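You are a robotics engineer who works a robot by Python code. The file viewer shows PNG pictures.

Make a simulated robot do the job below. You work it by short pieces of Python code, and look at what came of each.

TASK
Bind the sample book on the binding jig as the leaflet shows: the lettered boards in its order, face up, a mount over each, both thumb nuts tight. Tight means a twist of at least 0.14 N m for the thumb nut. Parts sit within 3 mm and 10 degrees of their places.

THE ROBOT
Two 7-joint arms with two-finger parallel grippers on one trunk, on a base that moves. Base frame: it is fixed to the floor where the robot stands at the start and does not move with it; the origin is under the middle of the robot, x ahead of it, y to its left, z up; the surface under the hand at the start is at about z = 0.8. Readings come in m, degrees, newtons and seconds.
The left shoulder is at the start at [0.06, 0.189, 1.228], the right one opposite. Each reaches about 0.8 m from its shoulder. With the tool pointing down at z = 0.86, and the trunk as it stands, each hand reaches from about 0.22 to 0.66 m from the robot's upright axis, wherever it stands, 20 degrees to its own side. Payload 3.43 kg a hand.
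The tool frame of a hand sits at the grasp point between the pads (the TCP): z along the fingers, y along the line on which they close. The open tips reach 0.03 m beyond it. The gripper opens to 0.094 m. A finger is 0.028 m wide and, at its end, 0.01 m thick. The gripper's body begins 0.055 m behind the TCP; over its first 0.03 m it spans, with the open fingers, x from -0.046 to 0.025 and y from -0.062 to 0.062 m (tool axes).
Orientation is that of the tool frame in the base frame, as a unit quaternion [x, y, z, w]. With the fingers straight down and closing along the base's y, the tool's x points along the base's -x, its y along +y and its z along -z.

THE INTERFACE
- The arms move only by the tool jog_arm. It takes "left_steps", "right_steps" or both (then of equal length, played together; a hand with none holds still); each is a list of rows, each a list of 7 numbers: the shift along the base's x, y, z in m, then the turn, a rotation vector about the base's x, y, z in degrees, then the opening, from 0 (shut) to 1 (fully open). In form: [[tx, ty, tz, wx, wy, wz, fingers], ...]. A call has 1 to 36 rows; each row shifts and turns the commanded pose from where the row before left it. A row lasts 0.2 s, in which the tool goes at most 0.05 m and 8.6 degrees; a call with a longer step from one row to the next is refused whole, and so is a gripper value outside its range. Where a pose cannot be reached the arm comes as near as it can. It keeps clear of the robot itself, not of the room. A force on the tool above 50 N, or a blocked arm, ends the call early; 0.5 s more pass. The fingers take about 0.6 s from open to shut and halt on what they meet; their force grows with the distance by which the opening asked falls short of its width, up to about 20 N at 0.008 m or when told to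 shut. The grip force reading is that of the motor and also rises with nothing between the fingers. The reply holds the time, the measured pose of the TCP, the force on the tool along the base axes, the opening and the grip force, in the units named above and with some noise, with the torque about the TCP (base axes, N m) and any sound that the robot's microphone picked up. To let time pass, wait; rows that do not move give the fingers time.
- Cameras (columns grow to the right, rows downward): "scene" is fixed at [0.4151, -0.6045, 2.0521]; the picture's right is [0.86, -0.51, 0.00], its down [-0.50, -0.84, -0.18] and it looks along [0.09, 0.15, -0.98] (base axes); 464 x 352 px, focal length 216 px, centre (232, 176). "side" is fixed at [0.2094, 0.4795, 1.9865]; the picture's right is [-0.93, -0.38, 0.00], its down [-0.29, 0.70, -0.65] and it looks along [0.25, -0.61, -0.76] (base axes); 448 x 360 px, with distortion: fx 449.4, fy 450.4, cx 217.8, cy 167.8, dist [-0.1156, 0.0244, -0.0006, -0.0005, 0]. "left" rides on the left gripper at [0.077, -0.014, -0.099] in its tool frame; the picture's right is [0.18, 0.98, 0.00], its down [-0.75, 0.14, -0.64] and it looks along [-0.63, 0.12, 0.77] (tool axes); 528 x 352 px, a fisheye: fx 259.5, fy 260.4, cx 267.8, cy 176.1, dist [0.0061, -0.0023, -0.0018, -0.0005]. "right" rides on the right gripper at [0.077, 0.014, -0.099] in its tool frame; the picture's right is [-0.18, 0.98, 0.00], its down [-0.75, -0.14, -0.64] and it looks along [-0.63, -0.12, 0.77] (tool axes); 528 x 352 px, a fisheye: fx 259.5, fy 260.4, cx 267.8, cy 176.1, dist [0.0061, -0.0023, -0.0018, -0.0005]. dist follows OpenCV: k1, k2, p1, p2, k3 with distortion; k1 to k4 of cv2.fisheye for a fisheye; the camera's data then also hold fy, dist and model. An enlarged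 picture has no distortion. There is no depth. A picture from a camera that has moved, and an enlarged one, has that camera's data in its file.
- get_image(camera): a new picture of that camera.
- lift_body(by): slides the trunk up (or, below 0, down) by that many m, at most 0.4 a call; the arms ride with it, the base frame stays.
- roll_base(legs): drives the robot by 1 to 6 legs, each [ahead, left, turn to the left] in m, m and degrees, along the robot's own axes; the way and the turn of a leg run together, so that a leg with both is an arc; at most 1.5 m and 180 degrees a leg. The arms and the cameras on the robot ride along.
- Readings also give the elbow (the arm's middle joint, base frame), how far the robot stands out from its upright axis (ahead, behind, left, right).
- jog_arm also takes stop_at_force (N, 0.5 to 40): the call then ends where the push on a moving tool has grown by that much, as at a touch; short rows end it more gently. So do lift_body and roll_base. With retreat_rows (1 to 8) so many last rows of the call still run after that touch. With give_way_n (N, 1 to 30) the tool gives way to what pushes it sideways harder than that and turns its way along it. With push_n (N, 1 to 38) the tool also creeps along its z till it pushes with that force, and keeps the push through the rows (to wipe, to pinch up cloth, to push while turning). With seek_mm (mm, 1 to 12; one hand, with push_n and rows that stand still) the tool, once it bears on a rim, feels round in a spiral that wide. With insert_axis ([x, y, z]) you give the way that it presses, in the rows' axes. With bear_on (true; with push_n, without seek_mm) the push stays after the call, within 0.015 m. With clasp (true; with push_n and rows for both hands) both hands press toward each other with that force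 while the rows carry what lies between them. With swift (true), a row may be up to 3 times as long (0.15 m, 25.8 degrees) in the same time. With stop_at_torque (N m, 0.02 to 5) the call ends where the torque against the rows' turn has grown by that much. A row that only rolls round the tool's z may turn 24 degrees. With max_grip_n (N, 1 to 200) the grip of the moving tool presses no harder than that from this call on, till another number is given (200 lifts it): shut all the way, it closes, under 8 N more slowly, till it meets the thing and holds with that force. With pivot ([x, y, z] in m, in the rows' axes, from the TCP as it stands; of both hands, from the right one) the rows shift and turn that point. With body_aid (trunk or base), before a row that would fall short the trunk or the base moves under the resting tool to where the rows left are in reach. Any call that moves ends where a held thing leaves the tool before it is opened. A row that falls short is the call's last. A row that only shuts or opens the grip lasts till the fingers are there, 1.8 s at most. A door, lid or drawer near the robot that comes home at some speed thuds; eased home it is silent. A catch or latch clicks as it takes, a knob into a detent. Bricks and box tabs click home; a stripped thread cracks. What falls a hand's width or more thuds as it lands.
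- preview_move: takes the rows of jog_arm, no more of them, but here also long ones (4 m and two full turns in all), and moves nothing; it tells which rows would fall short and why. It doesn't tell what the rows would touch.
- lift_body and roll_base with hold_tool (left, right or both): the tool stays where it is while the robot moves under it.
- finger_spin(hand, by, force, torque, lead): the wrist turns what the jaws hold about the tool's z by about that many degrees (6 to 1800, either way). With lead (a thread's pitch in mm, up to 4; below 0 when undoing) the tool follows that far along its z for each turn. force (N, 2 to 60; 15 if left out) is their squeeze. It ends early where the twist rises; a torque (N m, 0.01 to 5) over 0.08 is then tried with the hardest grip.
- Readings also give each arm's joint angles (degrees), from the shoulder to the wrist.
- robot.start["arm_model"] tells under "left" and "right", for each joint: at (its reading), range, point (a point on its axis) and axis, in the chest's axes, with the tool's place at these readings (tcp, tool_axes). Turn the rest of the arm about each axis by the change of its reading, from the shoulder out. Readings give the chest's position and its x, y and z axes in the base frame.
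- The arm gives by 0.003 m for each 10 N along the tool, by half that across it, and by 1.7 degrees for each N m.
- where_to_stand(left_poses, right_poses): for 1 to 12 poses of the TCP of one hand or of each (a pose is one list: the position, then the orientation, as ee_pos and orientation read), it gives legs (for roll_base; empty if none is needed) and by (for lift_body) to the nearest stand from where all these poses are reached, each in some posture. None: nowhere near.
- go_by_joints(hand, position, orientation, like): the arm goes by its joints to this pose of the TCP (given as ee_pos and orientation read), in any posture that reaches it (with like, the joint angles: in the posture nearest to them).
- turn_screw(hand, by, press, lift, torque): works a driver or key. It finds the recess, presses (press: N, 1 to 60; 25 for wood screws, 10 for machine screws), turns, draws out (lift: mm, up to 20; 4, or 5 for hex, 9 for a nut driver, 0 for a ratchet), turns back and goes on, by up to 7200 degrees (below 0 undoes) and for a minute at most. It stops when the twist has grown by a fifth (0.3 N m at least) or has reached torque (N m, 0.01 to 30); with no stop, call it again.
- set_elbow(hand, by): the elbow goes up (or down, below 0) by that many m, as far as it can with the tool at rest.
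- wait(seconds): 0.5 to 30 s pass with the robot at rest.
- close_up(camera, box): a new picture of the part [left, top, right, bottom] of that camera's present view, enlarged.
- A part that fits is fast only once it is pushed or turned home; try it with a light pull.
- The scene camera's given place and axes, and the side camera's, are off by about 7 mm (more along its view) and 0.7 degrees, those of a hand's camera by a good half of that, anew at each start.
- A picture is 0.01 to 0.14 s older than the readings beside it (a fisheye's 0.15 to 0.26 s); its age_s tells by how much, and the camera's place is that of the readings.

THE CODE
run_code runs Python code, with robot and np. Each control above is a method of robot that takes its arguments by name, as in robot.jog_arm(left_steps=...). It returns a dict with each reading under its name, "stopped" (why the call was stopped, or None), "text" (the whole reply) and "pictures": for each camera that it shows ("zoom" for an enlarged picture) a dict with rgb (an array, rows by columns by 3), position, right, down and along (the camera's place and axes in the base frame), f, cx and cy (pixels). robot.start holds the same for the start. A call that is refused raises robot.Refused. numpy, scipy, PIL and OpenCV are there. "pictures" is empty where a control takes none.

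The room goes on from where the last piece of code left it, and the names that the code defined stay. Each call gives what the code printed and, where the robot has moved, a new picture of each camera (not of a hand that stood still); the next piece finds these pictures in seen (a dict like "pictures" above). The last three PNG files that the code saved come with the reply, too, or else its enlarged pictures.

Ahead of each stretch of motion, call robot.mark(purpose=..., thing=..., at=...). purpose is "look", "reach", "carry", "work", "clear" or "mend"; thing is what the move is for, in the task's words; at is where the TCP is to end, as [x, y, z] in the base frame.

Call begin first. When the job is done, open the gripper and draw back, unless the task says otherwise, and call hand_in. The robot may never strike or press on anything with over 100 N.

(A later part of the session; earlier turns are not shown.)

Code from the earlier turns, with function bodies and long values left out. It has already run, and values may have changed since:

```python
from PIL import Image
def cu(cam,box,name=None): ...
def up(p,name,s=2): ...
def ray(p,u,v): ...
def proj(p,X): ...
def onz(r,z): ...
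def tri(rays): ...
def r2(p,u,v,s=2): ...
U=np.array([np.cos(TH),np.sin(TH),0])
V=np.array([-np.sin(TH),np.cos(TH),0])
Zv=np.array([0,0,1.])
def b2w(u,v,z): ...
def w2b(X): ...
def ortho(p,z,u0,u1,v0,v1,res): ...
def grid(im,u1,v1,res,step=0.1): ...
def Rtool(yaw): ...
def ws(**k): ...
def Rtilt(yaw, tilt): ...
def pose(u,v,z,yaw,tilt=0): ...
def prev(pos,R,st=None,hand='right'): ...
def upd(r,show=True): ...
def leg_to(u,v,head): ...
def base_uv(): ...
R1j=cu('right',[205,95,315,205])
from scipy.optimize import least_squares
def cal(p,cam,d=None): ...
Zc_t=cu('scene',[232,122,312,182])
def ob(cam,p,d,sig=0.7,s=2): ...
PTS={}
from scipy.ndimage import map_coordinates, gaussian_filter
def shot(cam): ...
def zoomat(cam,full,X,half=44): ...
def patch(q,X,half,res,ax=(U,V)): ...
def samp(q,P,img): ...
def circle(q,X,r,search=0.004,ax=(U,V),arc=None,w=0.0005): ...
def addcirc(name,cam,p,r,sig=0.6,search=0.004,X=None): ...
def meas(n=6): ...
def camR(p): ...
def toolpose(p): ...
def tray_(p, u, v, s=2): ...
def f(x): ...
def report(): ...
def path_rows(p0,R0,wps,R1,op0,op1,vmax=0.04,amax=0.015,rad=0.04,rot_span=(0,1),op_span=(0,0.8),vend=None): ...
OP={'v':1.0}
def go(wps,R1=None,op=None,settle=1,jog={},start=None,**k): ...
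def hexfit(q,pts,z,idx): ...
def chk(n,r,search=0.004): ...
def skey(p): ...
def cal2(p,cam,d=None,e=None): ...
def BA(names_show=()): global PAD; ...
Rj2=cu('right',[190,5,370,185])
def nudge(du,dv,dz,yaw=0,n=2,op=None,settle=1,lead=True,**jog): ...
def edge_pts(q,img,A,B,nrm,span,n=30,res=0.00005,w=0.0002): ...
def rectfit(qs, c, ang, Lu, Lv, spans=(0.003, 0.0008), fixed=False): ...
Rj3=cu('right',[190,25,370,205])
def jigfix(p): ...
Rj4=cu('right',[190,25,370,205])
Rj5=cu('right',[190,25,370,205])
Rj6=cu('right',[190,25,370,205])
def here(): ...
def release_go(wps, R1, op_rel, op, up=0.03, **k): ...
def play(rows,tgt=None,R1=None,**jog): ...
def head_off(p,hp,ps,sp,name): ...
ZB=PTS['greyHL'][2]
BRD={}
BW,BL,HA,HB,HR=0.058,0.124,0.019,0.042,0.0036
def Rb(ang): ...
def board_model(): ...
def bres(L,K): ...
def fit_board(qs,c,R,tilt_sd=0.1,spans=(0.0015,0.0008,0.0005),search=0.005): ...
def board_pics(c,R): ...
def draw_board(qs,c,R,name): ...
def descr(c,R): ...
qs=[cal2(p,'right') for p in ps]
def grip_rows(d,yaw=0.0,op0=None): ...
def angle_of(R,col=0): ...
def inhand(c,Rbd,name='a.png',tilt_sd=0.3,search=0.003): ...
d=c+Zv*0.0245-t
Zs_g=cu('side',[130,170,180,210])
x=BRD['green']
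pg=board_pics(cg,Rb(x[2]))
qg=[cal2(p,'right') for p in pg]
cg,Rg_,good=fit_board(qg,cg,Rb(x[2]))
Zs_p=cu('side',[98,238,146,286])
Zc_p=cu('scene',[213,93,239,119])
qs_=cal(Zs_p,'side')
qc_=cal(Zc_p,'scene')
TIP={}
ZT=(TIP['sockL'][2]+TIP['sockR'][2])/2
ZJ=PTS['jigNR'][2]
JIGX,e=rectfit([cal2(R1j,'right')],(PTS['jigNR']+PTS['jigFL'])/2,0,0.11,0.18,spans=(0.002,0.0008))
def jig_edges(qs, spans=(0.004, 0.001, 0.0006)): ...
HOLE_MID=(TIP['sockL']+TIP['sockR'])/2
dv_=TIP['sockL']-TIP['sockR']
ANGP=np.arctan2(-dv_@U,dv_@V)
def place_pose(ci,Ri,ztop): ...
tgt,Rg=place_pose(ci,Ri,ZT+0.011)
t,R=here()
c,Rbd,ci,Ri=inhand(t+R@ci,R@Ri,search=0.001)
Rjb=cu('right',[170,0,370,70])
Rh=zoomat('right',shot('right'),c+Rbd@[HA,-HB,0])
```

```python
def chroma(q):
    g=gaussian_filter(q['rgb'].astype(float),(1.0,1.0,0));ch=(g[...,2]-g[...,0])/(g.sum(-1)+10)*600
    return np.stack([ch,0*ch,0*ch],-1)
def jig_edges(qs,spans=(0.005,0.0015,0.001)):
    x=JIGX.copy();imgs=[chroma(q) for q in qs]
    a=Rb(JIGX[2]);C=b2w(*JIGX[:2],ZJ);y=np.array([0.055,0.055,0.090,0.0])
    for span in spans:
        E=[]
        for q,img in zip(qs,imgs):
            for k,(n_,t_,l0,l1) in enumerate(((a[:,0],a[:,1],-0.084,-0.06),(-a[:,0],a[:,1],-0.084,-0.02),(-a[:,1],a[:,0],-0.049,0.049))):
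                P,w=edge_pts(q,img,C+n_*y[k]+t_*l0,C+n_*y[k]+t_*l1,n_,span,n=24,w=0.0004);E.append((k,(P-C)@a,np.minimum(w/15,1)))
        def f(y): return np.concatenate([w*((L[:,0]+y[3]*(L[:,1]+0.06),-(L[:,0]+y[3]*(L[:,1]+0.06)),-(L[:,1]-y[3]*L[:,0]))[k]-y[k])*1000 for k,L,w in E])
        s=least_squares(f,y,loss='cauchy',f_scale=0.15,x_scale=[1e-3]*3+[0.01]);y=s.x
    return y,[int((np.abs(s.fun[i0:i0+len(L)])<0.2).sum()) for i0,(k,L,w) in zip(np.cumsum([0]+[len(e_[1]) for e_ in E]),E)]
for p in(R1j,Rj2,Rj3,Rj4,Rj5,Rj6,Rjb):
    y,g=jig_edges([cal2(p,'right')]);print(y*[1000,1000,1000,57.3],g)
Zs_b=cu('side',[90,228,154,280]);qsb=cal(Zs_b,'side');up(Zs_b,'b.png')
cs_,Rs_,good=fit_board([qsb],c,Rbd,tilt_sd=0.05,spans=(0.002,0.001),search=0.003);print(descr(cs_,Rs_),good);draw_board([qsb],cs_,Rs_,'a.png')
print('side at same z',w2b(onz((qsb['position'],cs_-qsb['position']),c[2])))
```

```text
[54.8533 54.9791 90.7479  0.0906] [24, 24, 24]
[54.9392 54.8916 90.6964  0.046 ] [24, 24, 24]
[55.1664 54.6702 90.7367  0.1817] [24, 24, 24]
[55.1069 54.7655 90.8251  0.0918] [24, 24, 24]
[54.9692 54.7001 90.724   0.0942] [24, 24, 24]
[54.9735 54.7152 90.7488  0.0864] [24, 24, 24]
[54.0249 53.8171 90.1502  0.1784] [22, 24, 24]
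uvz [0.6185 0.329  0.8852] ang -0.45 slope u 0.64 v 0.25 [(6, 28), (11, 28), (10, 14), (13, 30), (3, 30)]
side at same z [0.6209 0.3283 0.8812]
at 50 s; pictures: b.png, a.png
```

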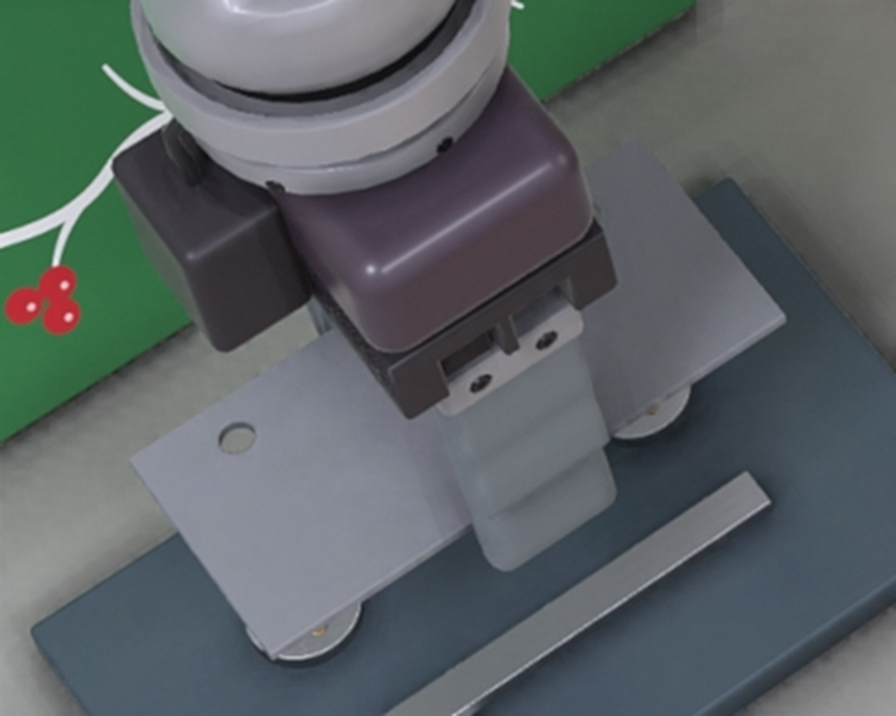

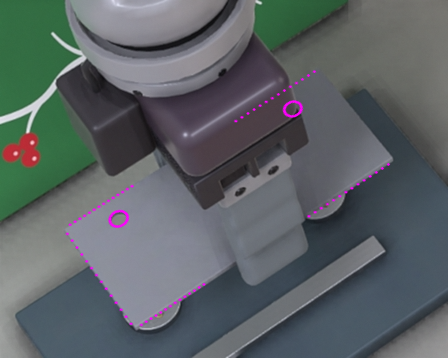

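```python
full=shot('right')
for box in([170,0,370,70],[160,0,350,60],[165,0,345,40],[165,0,345,120],[150,0,400,160]):
    p=cu('right',box);q=cal2(p,'right');y,g=jig_edges([q]) ;h=circle(q,c+Rbd@[HA,-HB,0],HR,0.002)
    print(box,p['f'],p['cx'],p['cy'],y*[1000,1000,1000,57.3],g,w2b(h[0]),h[1])
q=cal2(Rh,'right');h=circle(q,c+Rbd@[HA,-HB,0],HR,0.002);print(w2b(h[0]),h[1])
hs=circle(qsb,c+Rbd@[HA,HB,0],HR,0.003,w=0.0008);print('side L hole',w2b(hs[0]),hs[1],'hand L hole',w2b(c+Rbd@[HA,HB,0]))
for n,uv in(('FL',(132,461)),('NL',(273,651)),('NR',(785,315)),('FR',(637,139))):print(n,w2b(onz(r2(qsb,*uv),c[2])))
print([w2b(c+Rbd@[a*BW/2,b*BL/2,0]) for a,b in((1,1),(-1,1),(-1,-1),(1,-1))])
```

```text
[170, 0, 370, 70] 542.6 257.3 613.2 [54.0176 53.8259 90.1507  0.1665] [24, 24, 24] [0.6398 0.2855 0.8812] 0.0036959642847991733
[160, 0, 350, 60] 573.0 303.6 648.1 [54.0059 53.8181 90.1524  0.1661] [23, 24, 24] [0.6397 0.2856 0.8812] 0.0036819382767921817
[165, 0, 345, 40] 608.4 305.3 699.6 [53.9632 53.8196 90.1492  0.1529] [24, 24, 24] [0.6398 0.2856 0.8812] 0.0037006702465177026
[165, 0, 345, 120] 608.4 305.3 591.1 [54.0212 53.8416 90.1081  0.1242] [23, 22, 13] [0.6398 0.2855 0.8812] 0.003695013727073998
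[150, 0, 400, 160] 417.0 245.3 464.3 [54.17   53.7706 90.161   0.2101] [20, 24, 24] [0.6398 0.2855 0.8812] 0.0036797795650158204
[0.6397 0.2856 0.8812] 0.0037098117163767586
side L hole [0.6401 0.3705 0.8816] 0.003932362712042285 hand L hole [0.6396 0.3696 0.8816]
FL [0.6494 0.3899 0.8812]
NL [0.5931 0.3894 0.8812]
NR [0.5925 0.2662 0.8812]
FR [0.6492 0.2668 0.8812]
[array([0.6495, 0.3896, 0.8818]), array([0.5916, 0.3895, 0.8811]), array([0.5918, 0.2655, 0.8806]), array([0.6498, 0.2656, 0.8813])]
at 50 s; pictures: 342_zoom.png, 343_zoom.png, 344_zoom.png
```

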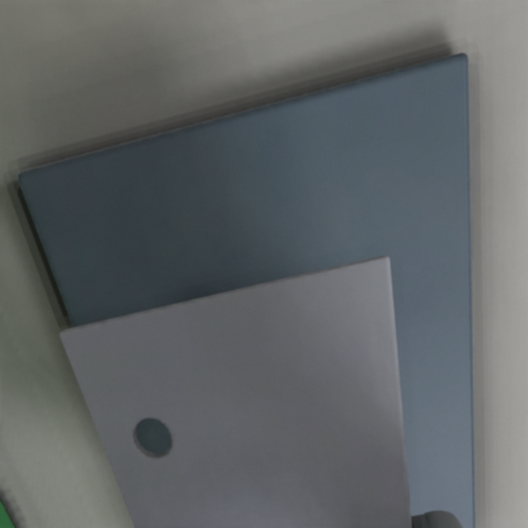

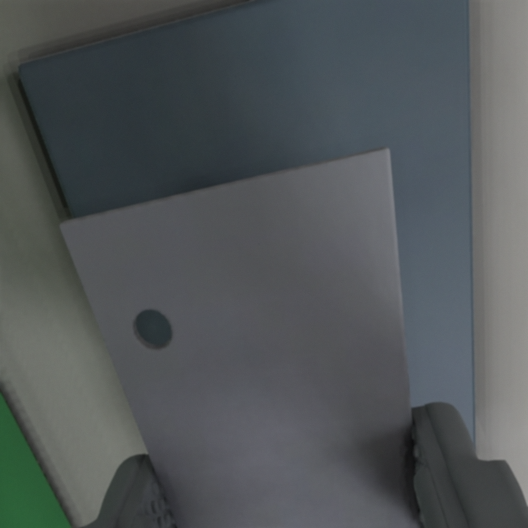

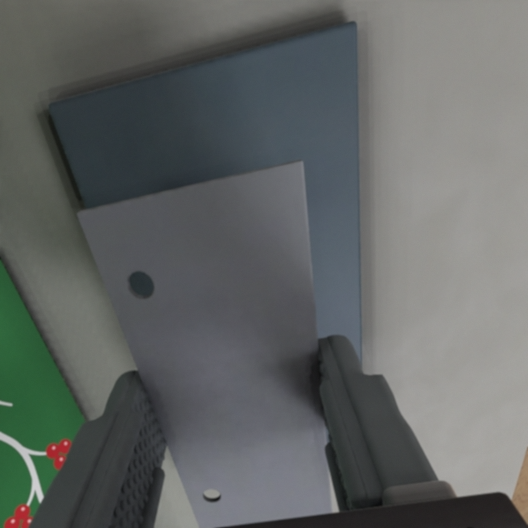

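```python
Cj=b2w(0.6174,0.27,ZJ)
ims=[patch(cal2(p,'right'),Cj,0.07,0.00028) for p in (Rj6,Rjb,R1j)]
for im in ims:
    for u in(0.6174+0.055,0.6174-0.055): im[int(round((0.6874-u)/0.00028)),::4]=(255,0,0)
    im[::4,int(round((0.34-0.2388)/0.00028))]=(255,0,0)
Image.fromarray(np.hstack(ims)).save('a.png')
pw=cu('right',[60,0,500,290]);up(pw,'b.png')
for p in(Rj6,Rjb,R1j):print(w2b(cal2(p,'right')['position']),w2b(p['position']))
```

```text
[0.6226 0.2122 0.981 ] [0.6253 0.2095 0.9804]
[0.6049 0.2547 1.0044] [0.6071 0.252  1.003 ]
[0.5612 0.0675 1.1604] [0.5624 0.065  1.1592]
at 50 s; pictures: a.png, b.png
```

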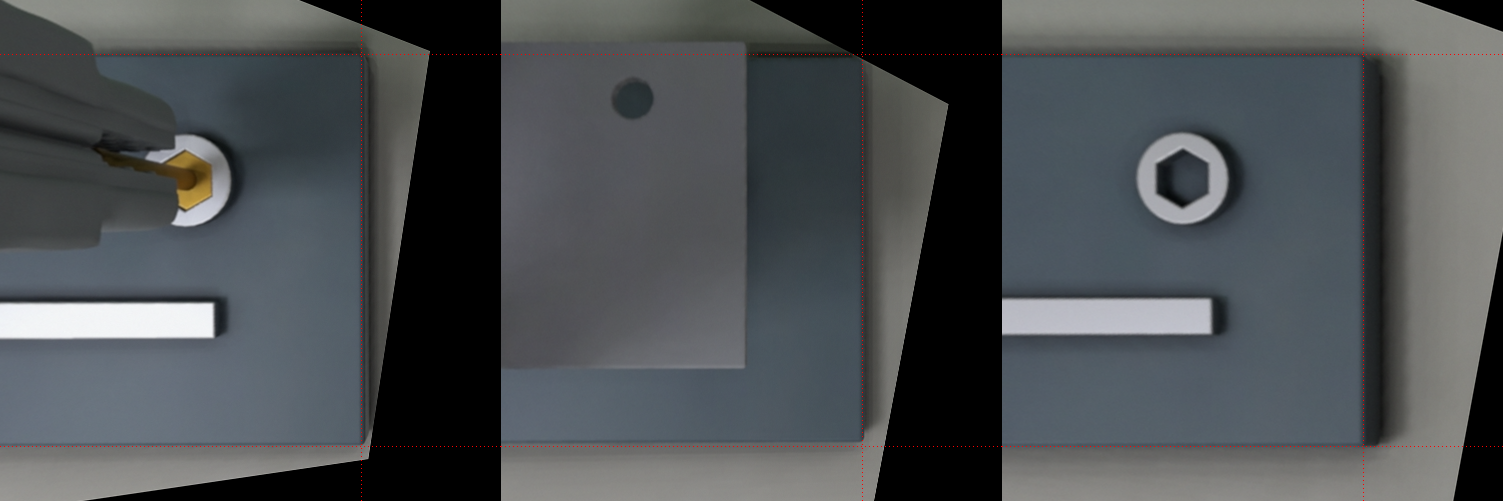

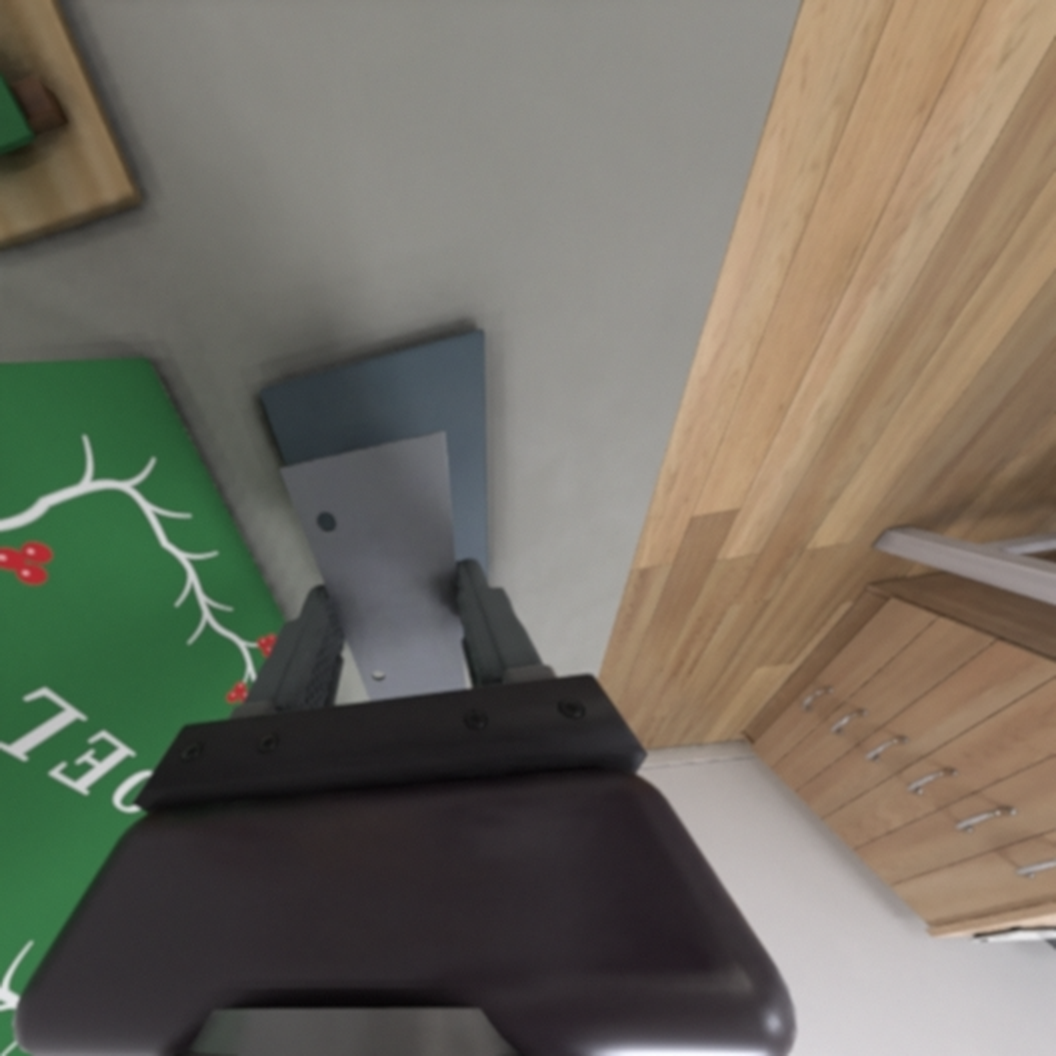

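```python
Zc_b=cu('scene',[208,88,240,120]);up(Zc_b,'a.png');qcb=cal(Zc_b,'scene')
print(proj(qcb,np.array([c+Rbd@[a*BW/2,b*BL/2,0] for a,b in((1,1),(-1,1),(-1,-1),(1,-1))]))*2+0.5)
print(proj(qcb,c+Rbd@[HA,-HB,0])*2+0.5)
h=circle(qcb,c+Rbd@[HA,-HB,0],HR,0.004,w=0.0008);print(w2b(h[0]),h[1:])
q=cal2(pw,'right');print('tray corner',w2b(onz(r2(q,142,199),0.8062)),'edge',w2b(onz(r2(q,801,0),0.7995)),w2b(onz(r2(q,600,672),0.7995)),'sign',w2b(onz(r2(q,150,359),0.801)))
qq=cal(Zc_t,'scene');print('tray corner scene',w2b(onz(r2(qq,66,90),0.8062)))
```

```text
[[562.9819  61.436 ]
 [347.2953  74.5108]
 [366.8406 504.339 ]
 [586.2771 491.2917]]
[[544.7188 423.2066]]
[0.6393 0.2867 0.8812] (np.float64(0.0037151834421382045), np.float64(9.189406218183566e-05))
tray corner [0.689  0.1803 0.8062] edge [0.4619 0.1836 0.7995] [0.4591 0.4814 0.7995] sign [0.7197 0.2183 0.801 ]
tray corner scene [0.6931 0.1772 0.8062]
at 50 s; pictures: a.png
```

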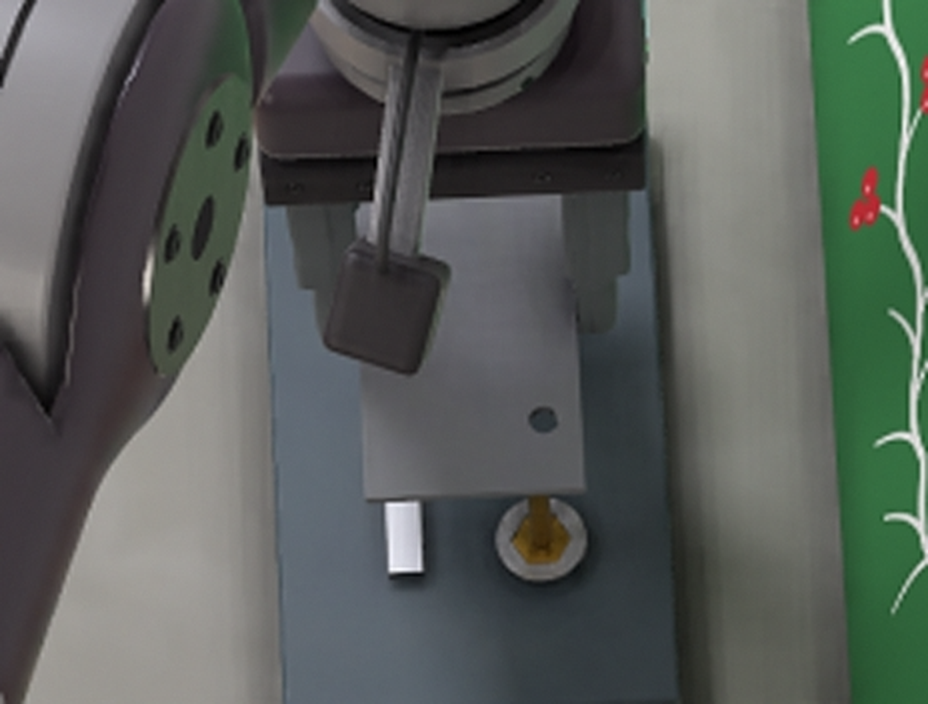

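```python
r=nudge(-2.7,0.3,-8.0,n=2)
t,R=here();c,Rbd,ci,Ri=inhand(t+R@ci,R@Ri,search=0.001)
Rjc=cu('right',[160,0,350,60]);print(jig_edges([cal2(Rjc,'right')]))
Rh=zoomat('right',shot('right'),c+Rbd@[HA,-HB,0]);up(Rh,'a.png')
Zs_b=cu('side',[90,228,154,280]);qsb=cal(Zs_b,'side');up(Zs_b,'b.png');Zc_b=cu('scene',[208,88,240,120]);up(Zc_b,'c.png');qcb=cal(Zc_b,'scene')
h=circle(qcb,c+Rbd@[HA,-HB,0],HR,0.004,w=0.0008);print('scene R',w2b(h[0]),h[1:]);hs=circle(qsb,c+Rbd@[HA,HB,0],HR,0.003,w=0.0008);print('side L',w2b(hs[0]),hs[1:])
print('hand R',w2b(c+Rbd@[HA,-HB,0]),'L',w2b(c+Rbd@[HA,HB,0]),'tipR px',proj(cal2(Rh,'right'),TIP['sockR'])*2+.5)
```

```text
t 51.0 stop None uvz [0.6161 0.3294 0.8948] F [0.0, 0.4, -0.4] T [0.01, -0.01, -0.01] open 0.0571 gf 20.0 q [21.2, 52.0, 16.6, 68.1, 0.3, 43.7, -21.0] chest 1.1513
tool uvz [0.6151 0.3289 0.8951] yaw -90.32 lean u -0.50 v -0.40
moved cam [-5.7719  0.5951 -8.2346] ee [-5.1637  0.7654 -9.4   ] None
board uvz [0.6149 0.3281 0.873 ] ang 0.05 slope u 0.48 v 0.18 [(28, 28), (21, 28), (4, 14), (21, 30), (27, 30)] 
 in tool [ 0.6104 -0.0044 22.1278] rel yaw 0.37 n [0.5869 0.9724]
(array([0.0529, 0.0552, 0.0903, 0.0014]), [23, 24, 24])
scene R [0.6339 0.2864 0.873 ] (np.float64(0.003727649983683964), np.float64(5.997685740926454e-05))
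side L [0.6335 0.3709 0.8733] (np.float64(0.003663426090142545), np.float64(3.7011656200977374e-05))
hand R [0.6339 0.2861 0.873 ] L [0.6338 0.3701 0.8733] tipR px [[553.1876 578.4867]]
at 51 s; pictures: scene, right, side, a.png, b.png, c.png
```

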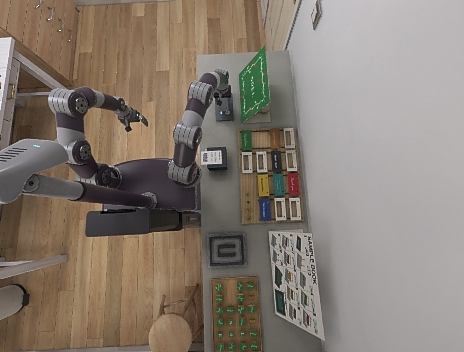

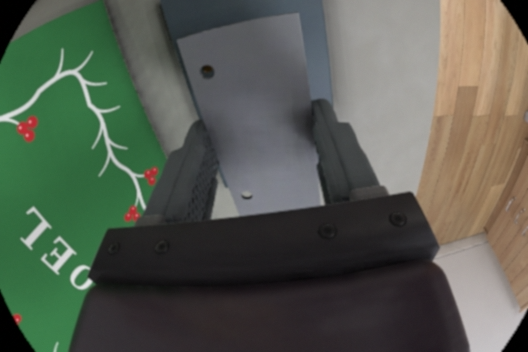

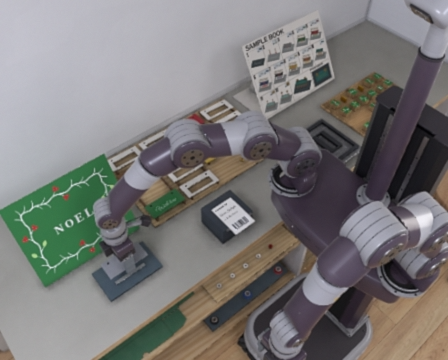

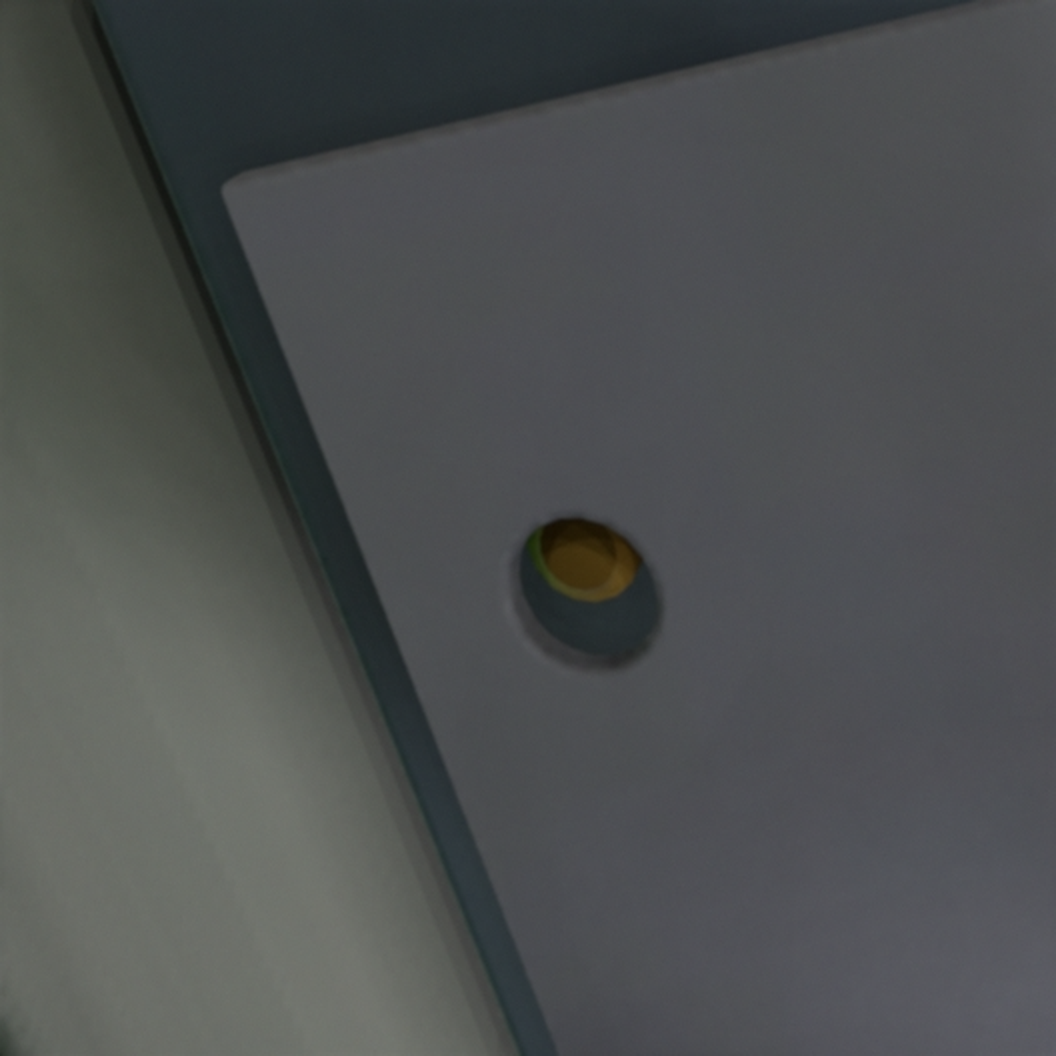

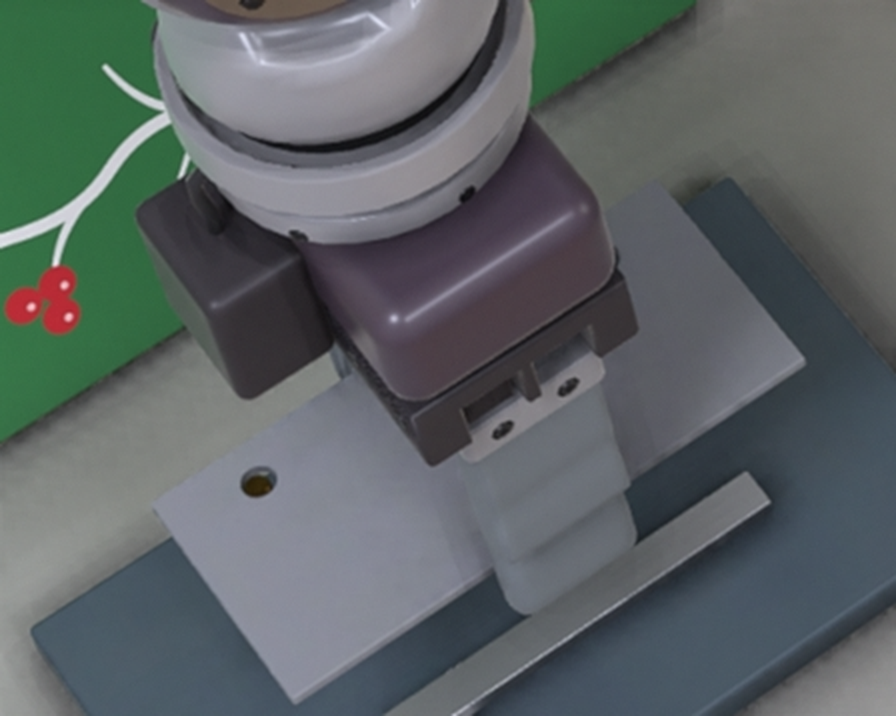

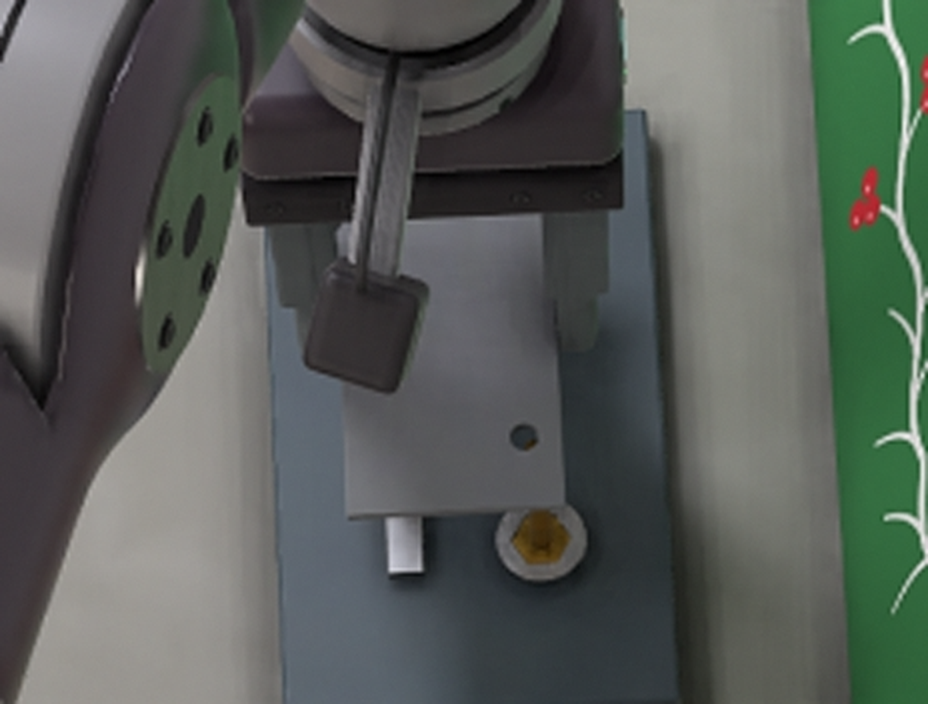

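```python
def survey(save=True):
    global c,Rbd,ci,Ri
    t,R=here();c,Rbd,ci,Ri=inhand(t+R@ci,R@Ri,search=0.001)
    y,g=jig_edges([cal2(cu('right',[160,0,350,60]),'right')]);print('jig',y*[1000,1000,1000,57.3],g)
    Rh=zoomat('right',shot('right'),c+Rbd@[HA,-HB,0])
    Zs_b=cu('side',[90,228,154,280]);qsb=cal(Zs_b,'side');Zc_b=cu('scene',[208,88,240,120]);qcb=cal(Zc_b,'scene')
    if save: up(Rh,'a.png');up(Zs_b,'b.png');up(Zc_b,'c.png')
    h=circle(qcb,c+Rbd@[HA,-HB,0],HR,0.004,w=0.0008);print('scene R',w2b(h[0]),h[1:]);hs=circle(qsb,c+Rbd@[HA,HB,0],HR,0.003,w=0.0008);print('side L',w2b(hs[0]),hs[1:])
    print('hand R',w2b(c+Rbd@[HA,-HB,0]),'L',w2b(c+Rbd@[HA,HB,0]),'tipR px',proj(cal2(Rh,'right'),TIP['sockR'])*2+.5,'age',Rh['age_s'])
upd(robot.wait(seconds=0.5));report();survey()
```

```text
t 51.5 stop None uvz [0.6163 0.3294 0.8952] F [-0.5, 0.6, -0.7] T [0.04, -0.01, -0.01] open 0.0571 gf 20.2 q [21.2, 52.0, 16.6, 68.1, 0.4, 43.7, -21.1] chest 1.1513
tool uvz [0.6153 0.3288 0.8956] yaw -90.34 lean u -0.50 v -0.33
board uvz [0.6151 0.328  0.8735] ang 0.03 slope u 0.47 v 0.27 [(28, 28), (21, 28), (4, 14), (22, 30), (27, 30)] 
 in tool [ 0.6429 -0.0007 22.1198] rel yaw 0.37 n [0.6106 0.962 ]
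jig [55.7092 54.6333 90.722   0.0791] [22, 24, 24]
scene R [0.6338 0.286  0.8735] (np.float64(0.0037040587163557725), np.float64(6.1572169497673e-05))
side L [0.6333 0.3711 0.8739] (np.float64(0.003664791235783221), np.float64(3.7868634086881957e-05))
hand R [0.6341 0.286  0.8735] L [0.6341 0.37   0.8739] tipR px [[559.8697 576.6307]] age 0.175
at 52 s; pictures: scene, side, a.png, b.png, c.png
```

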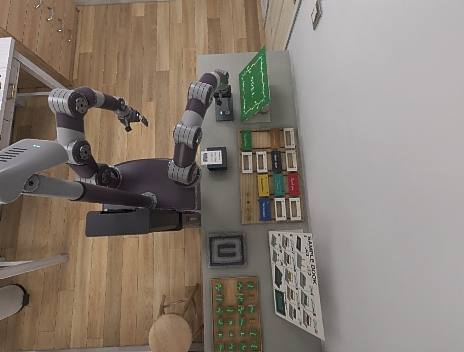

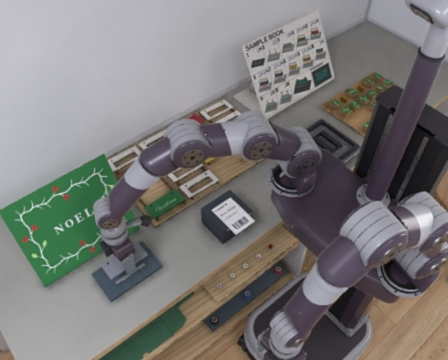

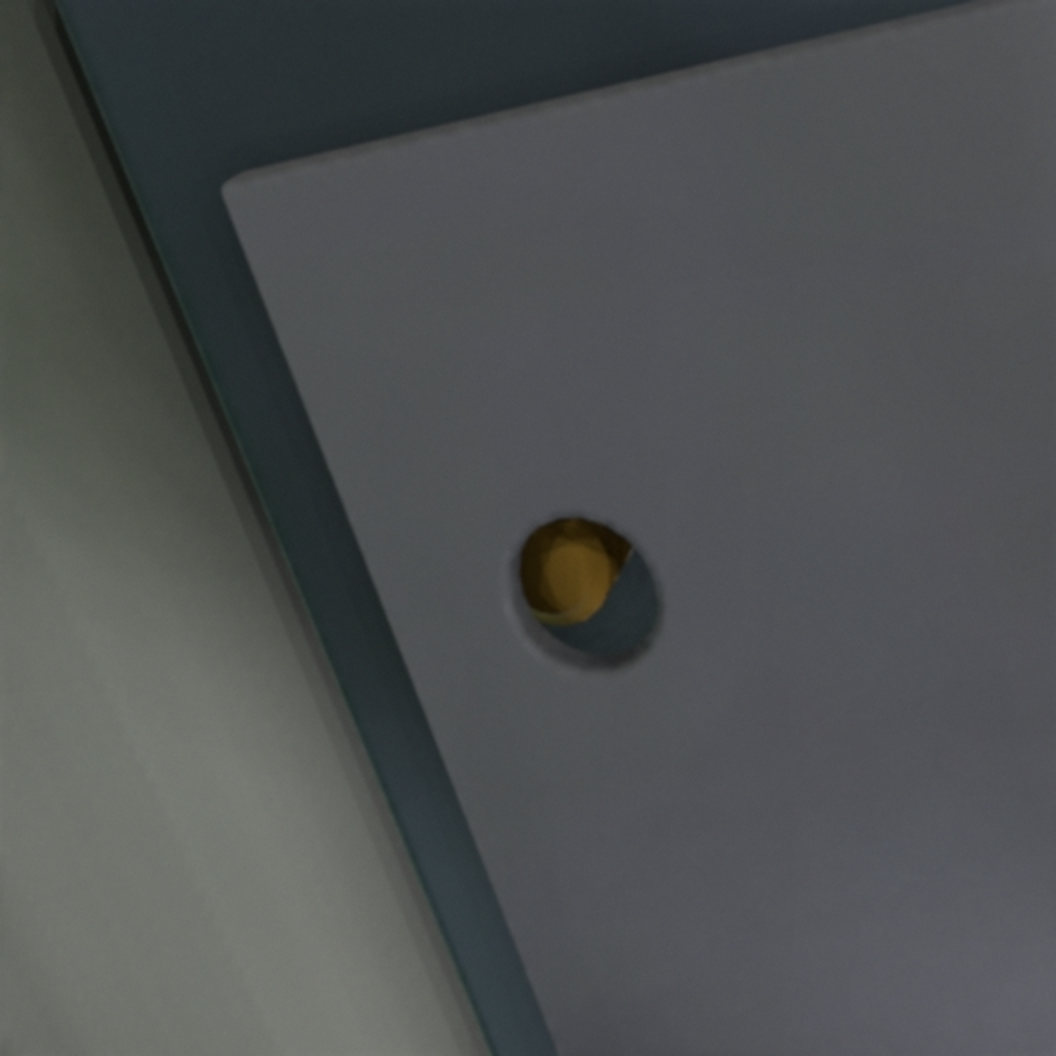

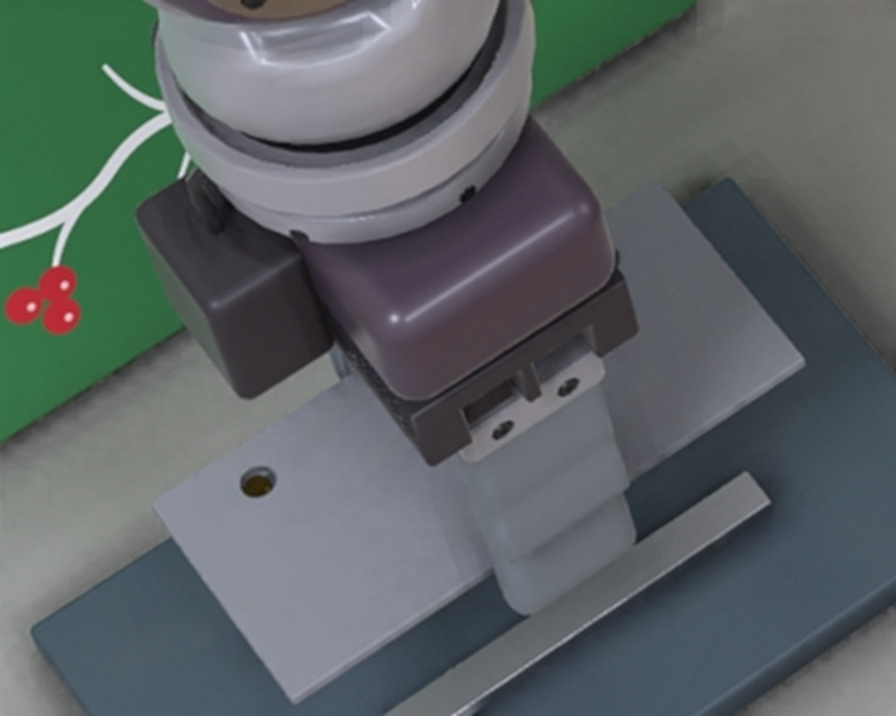

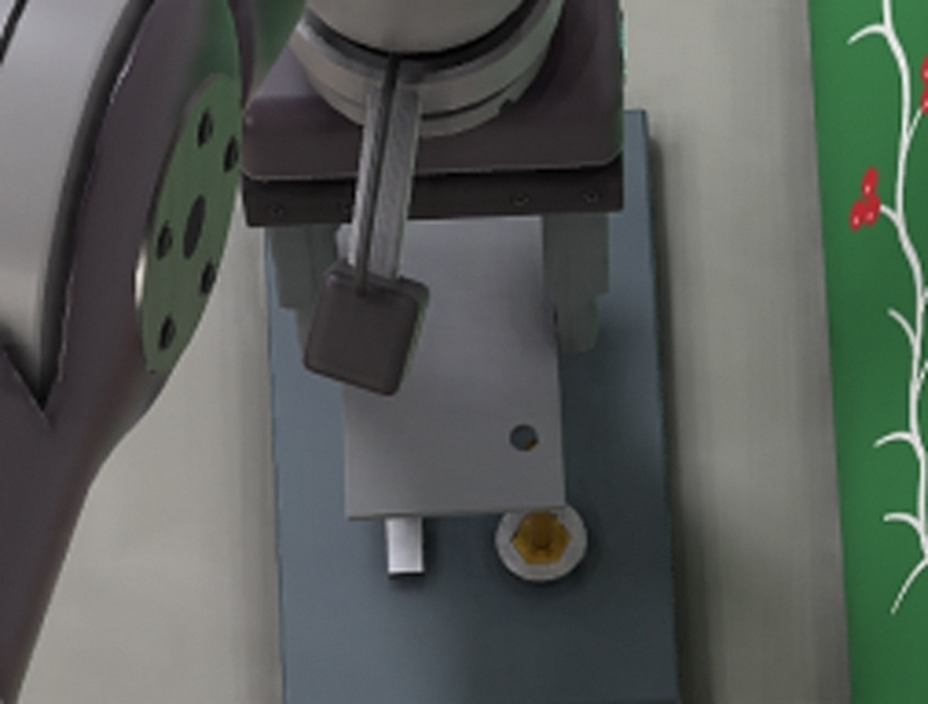

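```python
r=nudge(2.8,0.1,-0.5,n=2,lead=False,settle=3);survey()
```

```text
t 52.6 stop None uvz [0.6178 0.3308 0.8946] F [0.3, -0.3, 0.7] T [-0.01, -0.01, 0.0] open 0.0571 gf 20.0 q [21.4, 52.5, 16.4, 67.6, 0.4, 44.0, -21.2] chest 1.1513
tool uvz [0.6183 0.3302 0.8937] yaw -90.32 lean u -0.32 v -0.42
moved cam [ 2.9746  1.3953 -1.9743] ee [ 1.5312  1.3804 -0.6   ] [0.01, 0.2, -0.44]
board uvz [0.6182 0.3294 0.8716] ang 0.05 slope u 0.62 v 0.17 [(28, 28), (20, 28), (4, 14), (21, 30), (27, 30)] 
 in tool [ 0.6522 -0.0042 22.1064] rel yaw 0.37 n [0.6004 0.9305]
jig [56.4645 53.2683 90.5752  0.0767] [22, 24, 24]
scene R [0.6359 0.2877 0.8716] (np.float64(0.003738024270807985), np.float64(4.9395264850683225e-05))
side L [0.6361 0.3722 0.8719] (np.float64(0.003729433153519374), np.float64(5.8635733502076545e-05))
hand R [0.6372 0.2874 0.8716] L [0.6371 0.3714 0.8719] tipR px [[601.3562 547.9739]] age 0.197
at 53 s; pictures: scene, side, a.png, b.png, c.png
```

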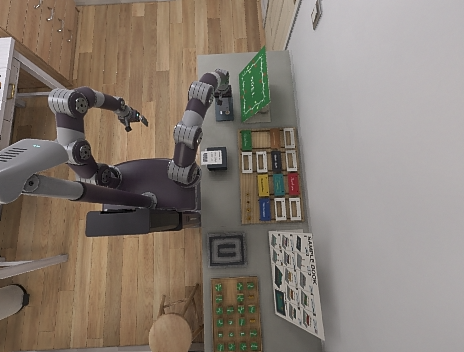

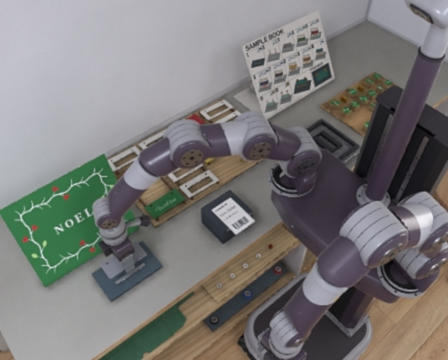

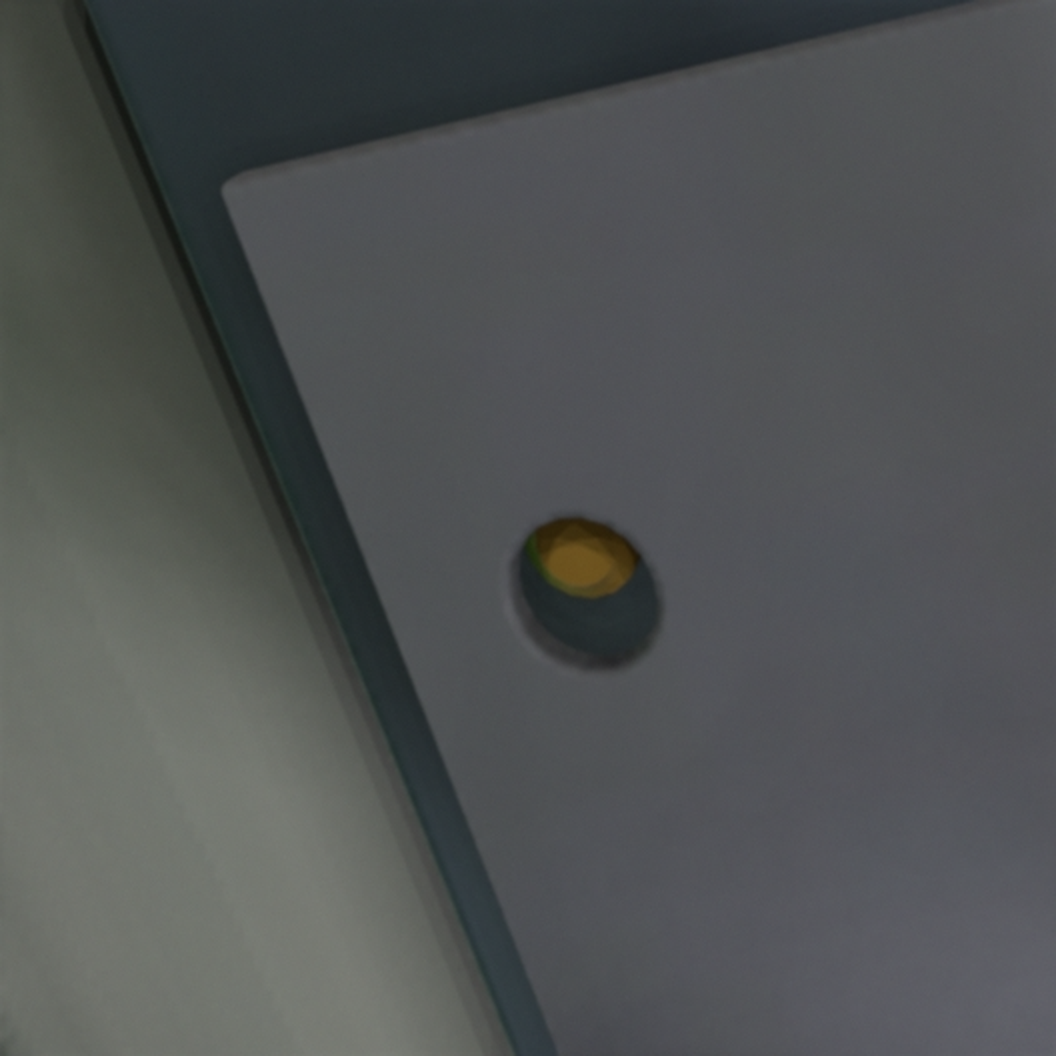

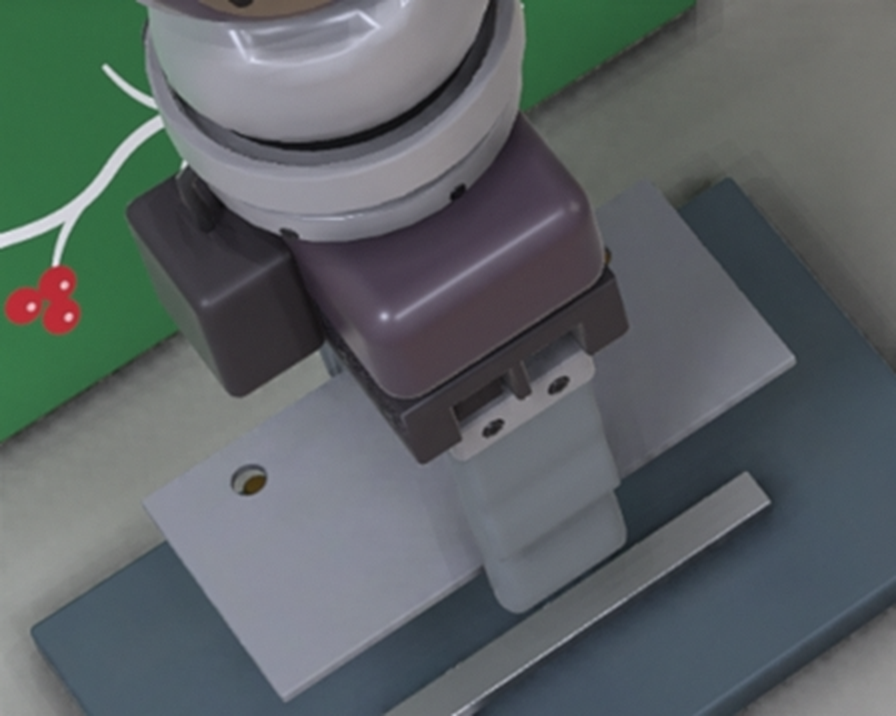

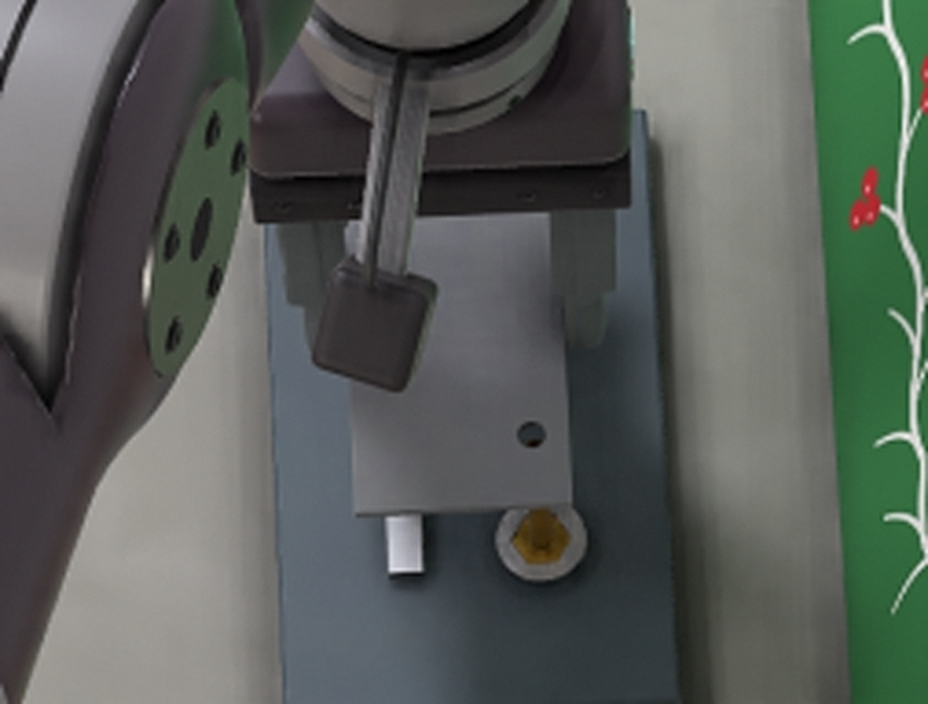

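```python
def thread_rows(du,dv,dz,yaw=0.0,first=0.0):
    op=OP['v'];rows=[list(map(float,b2w(du*0.6,dv*0.6,first*0.4)/1000))+[0,0,float(yaw),op],list(map(float,b2w(du*0.4,dv*0.4,first*0.6)/1000))+[0,0,0,op]]
    rest=dz-first; rows+=[[0,0,-0.002,0,0,0,op]]*2;rest+=4
    n=int(np.ceil(-rest/5));rows+=[[0,0,float(rest/n/1000),0,0,0,op]]*n
    return rows+[[0]*6+[op]]*2
t,R=here()
r=play(thread_rows(0.4,-1.1,-51.0),stop_at_force=4);print(r.get('right_mean force'))
survey()
```

```text
t 56.3 stop stopped in row 16 (right hand): the force on the tool changed by as much as was asked; the commanded pose now lies on the row's line, as far along as the tool got uvz [0.6178 0.3288 0.8415] F [-1.3, -0.1, 1.3] T [0.02, 0.0, 0.0] open 0.0571 gf 19.9 q [21.4, 59.1, 17.5, 63.9, 0.4, 39.9, -21.3] chest 1.1513
tool uvz [0.617  0.3294 0.8424] yaw -90.24 lean u -0.52 v -0.31
['t: 56.3', "right joints allow a turn about the tool's z of: [190.0, -150.0]", "stopped in row 16 (right hand): the force on the tool changed by as much as was asked; the commanded pose now lies on the row's line, as far along as the tool got"]
[-0.42, -0.16, 0.29]
board uvz [0.6169 0.3281 0.8206] ang 0.12 slope u -0.63 v 0.09 [(22, 28), (25, 28), (14, 14), (4, 30), (10, 30)] 
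 in tool [ 1.1077 -0.0976 21.7859] rel yaw 0.36 n [ 0.3984 -0.1166]
jig [55.     55.1851 90.4128  0.1665] [0, 24, 14]
scene R [0.6365 0.2869 0.8203] (np.float64(0.004006088555552322), np.float64(6.792596505952043e-05))
side L [0.6365 0.371  0.8204] (np.float64(0.003799873797467863), np.float64(7.65807844211912e-05))
hand R [0.636  0.2862 0.8203] L [0.6358 0.3702 0.8204] tipR px [[ 319.2028 1036.1527]] age 0.202
at 56 s; pictures: scene, right, side, a.png, b.png, c.png
```

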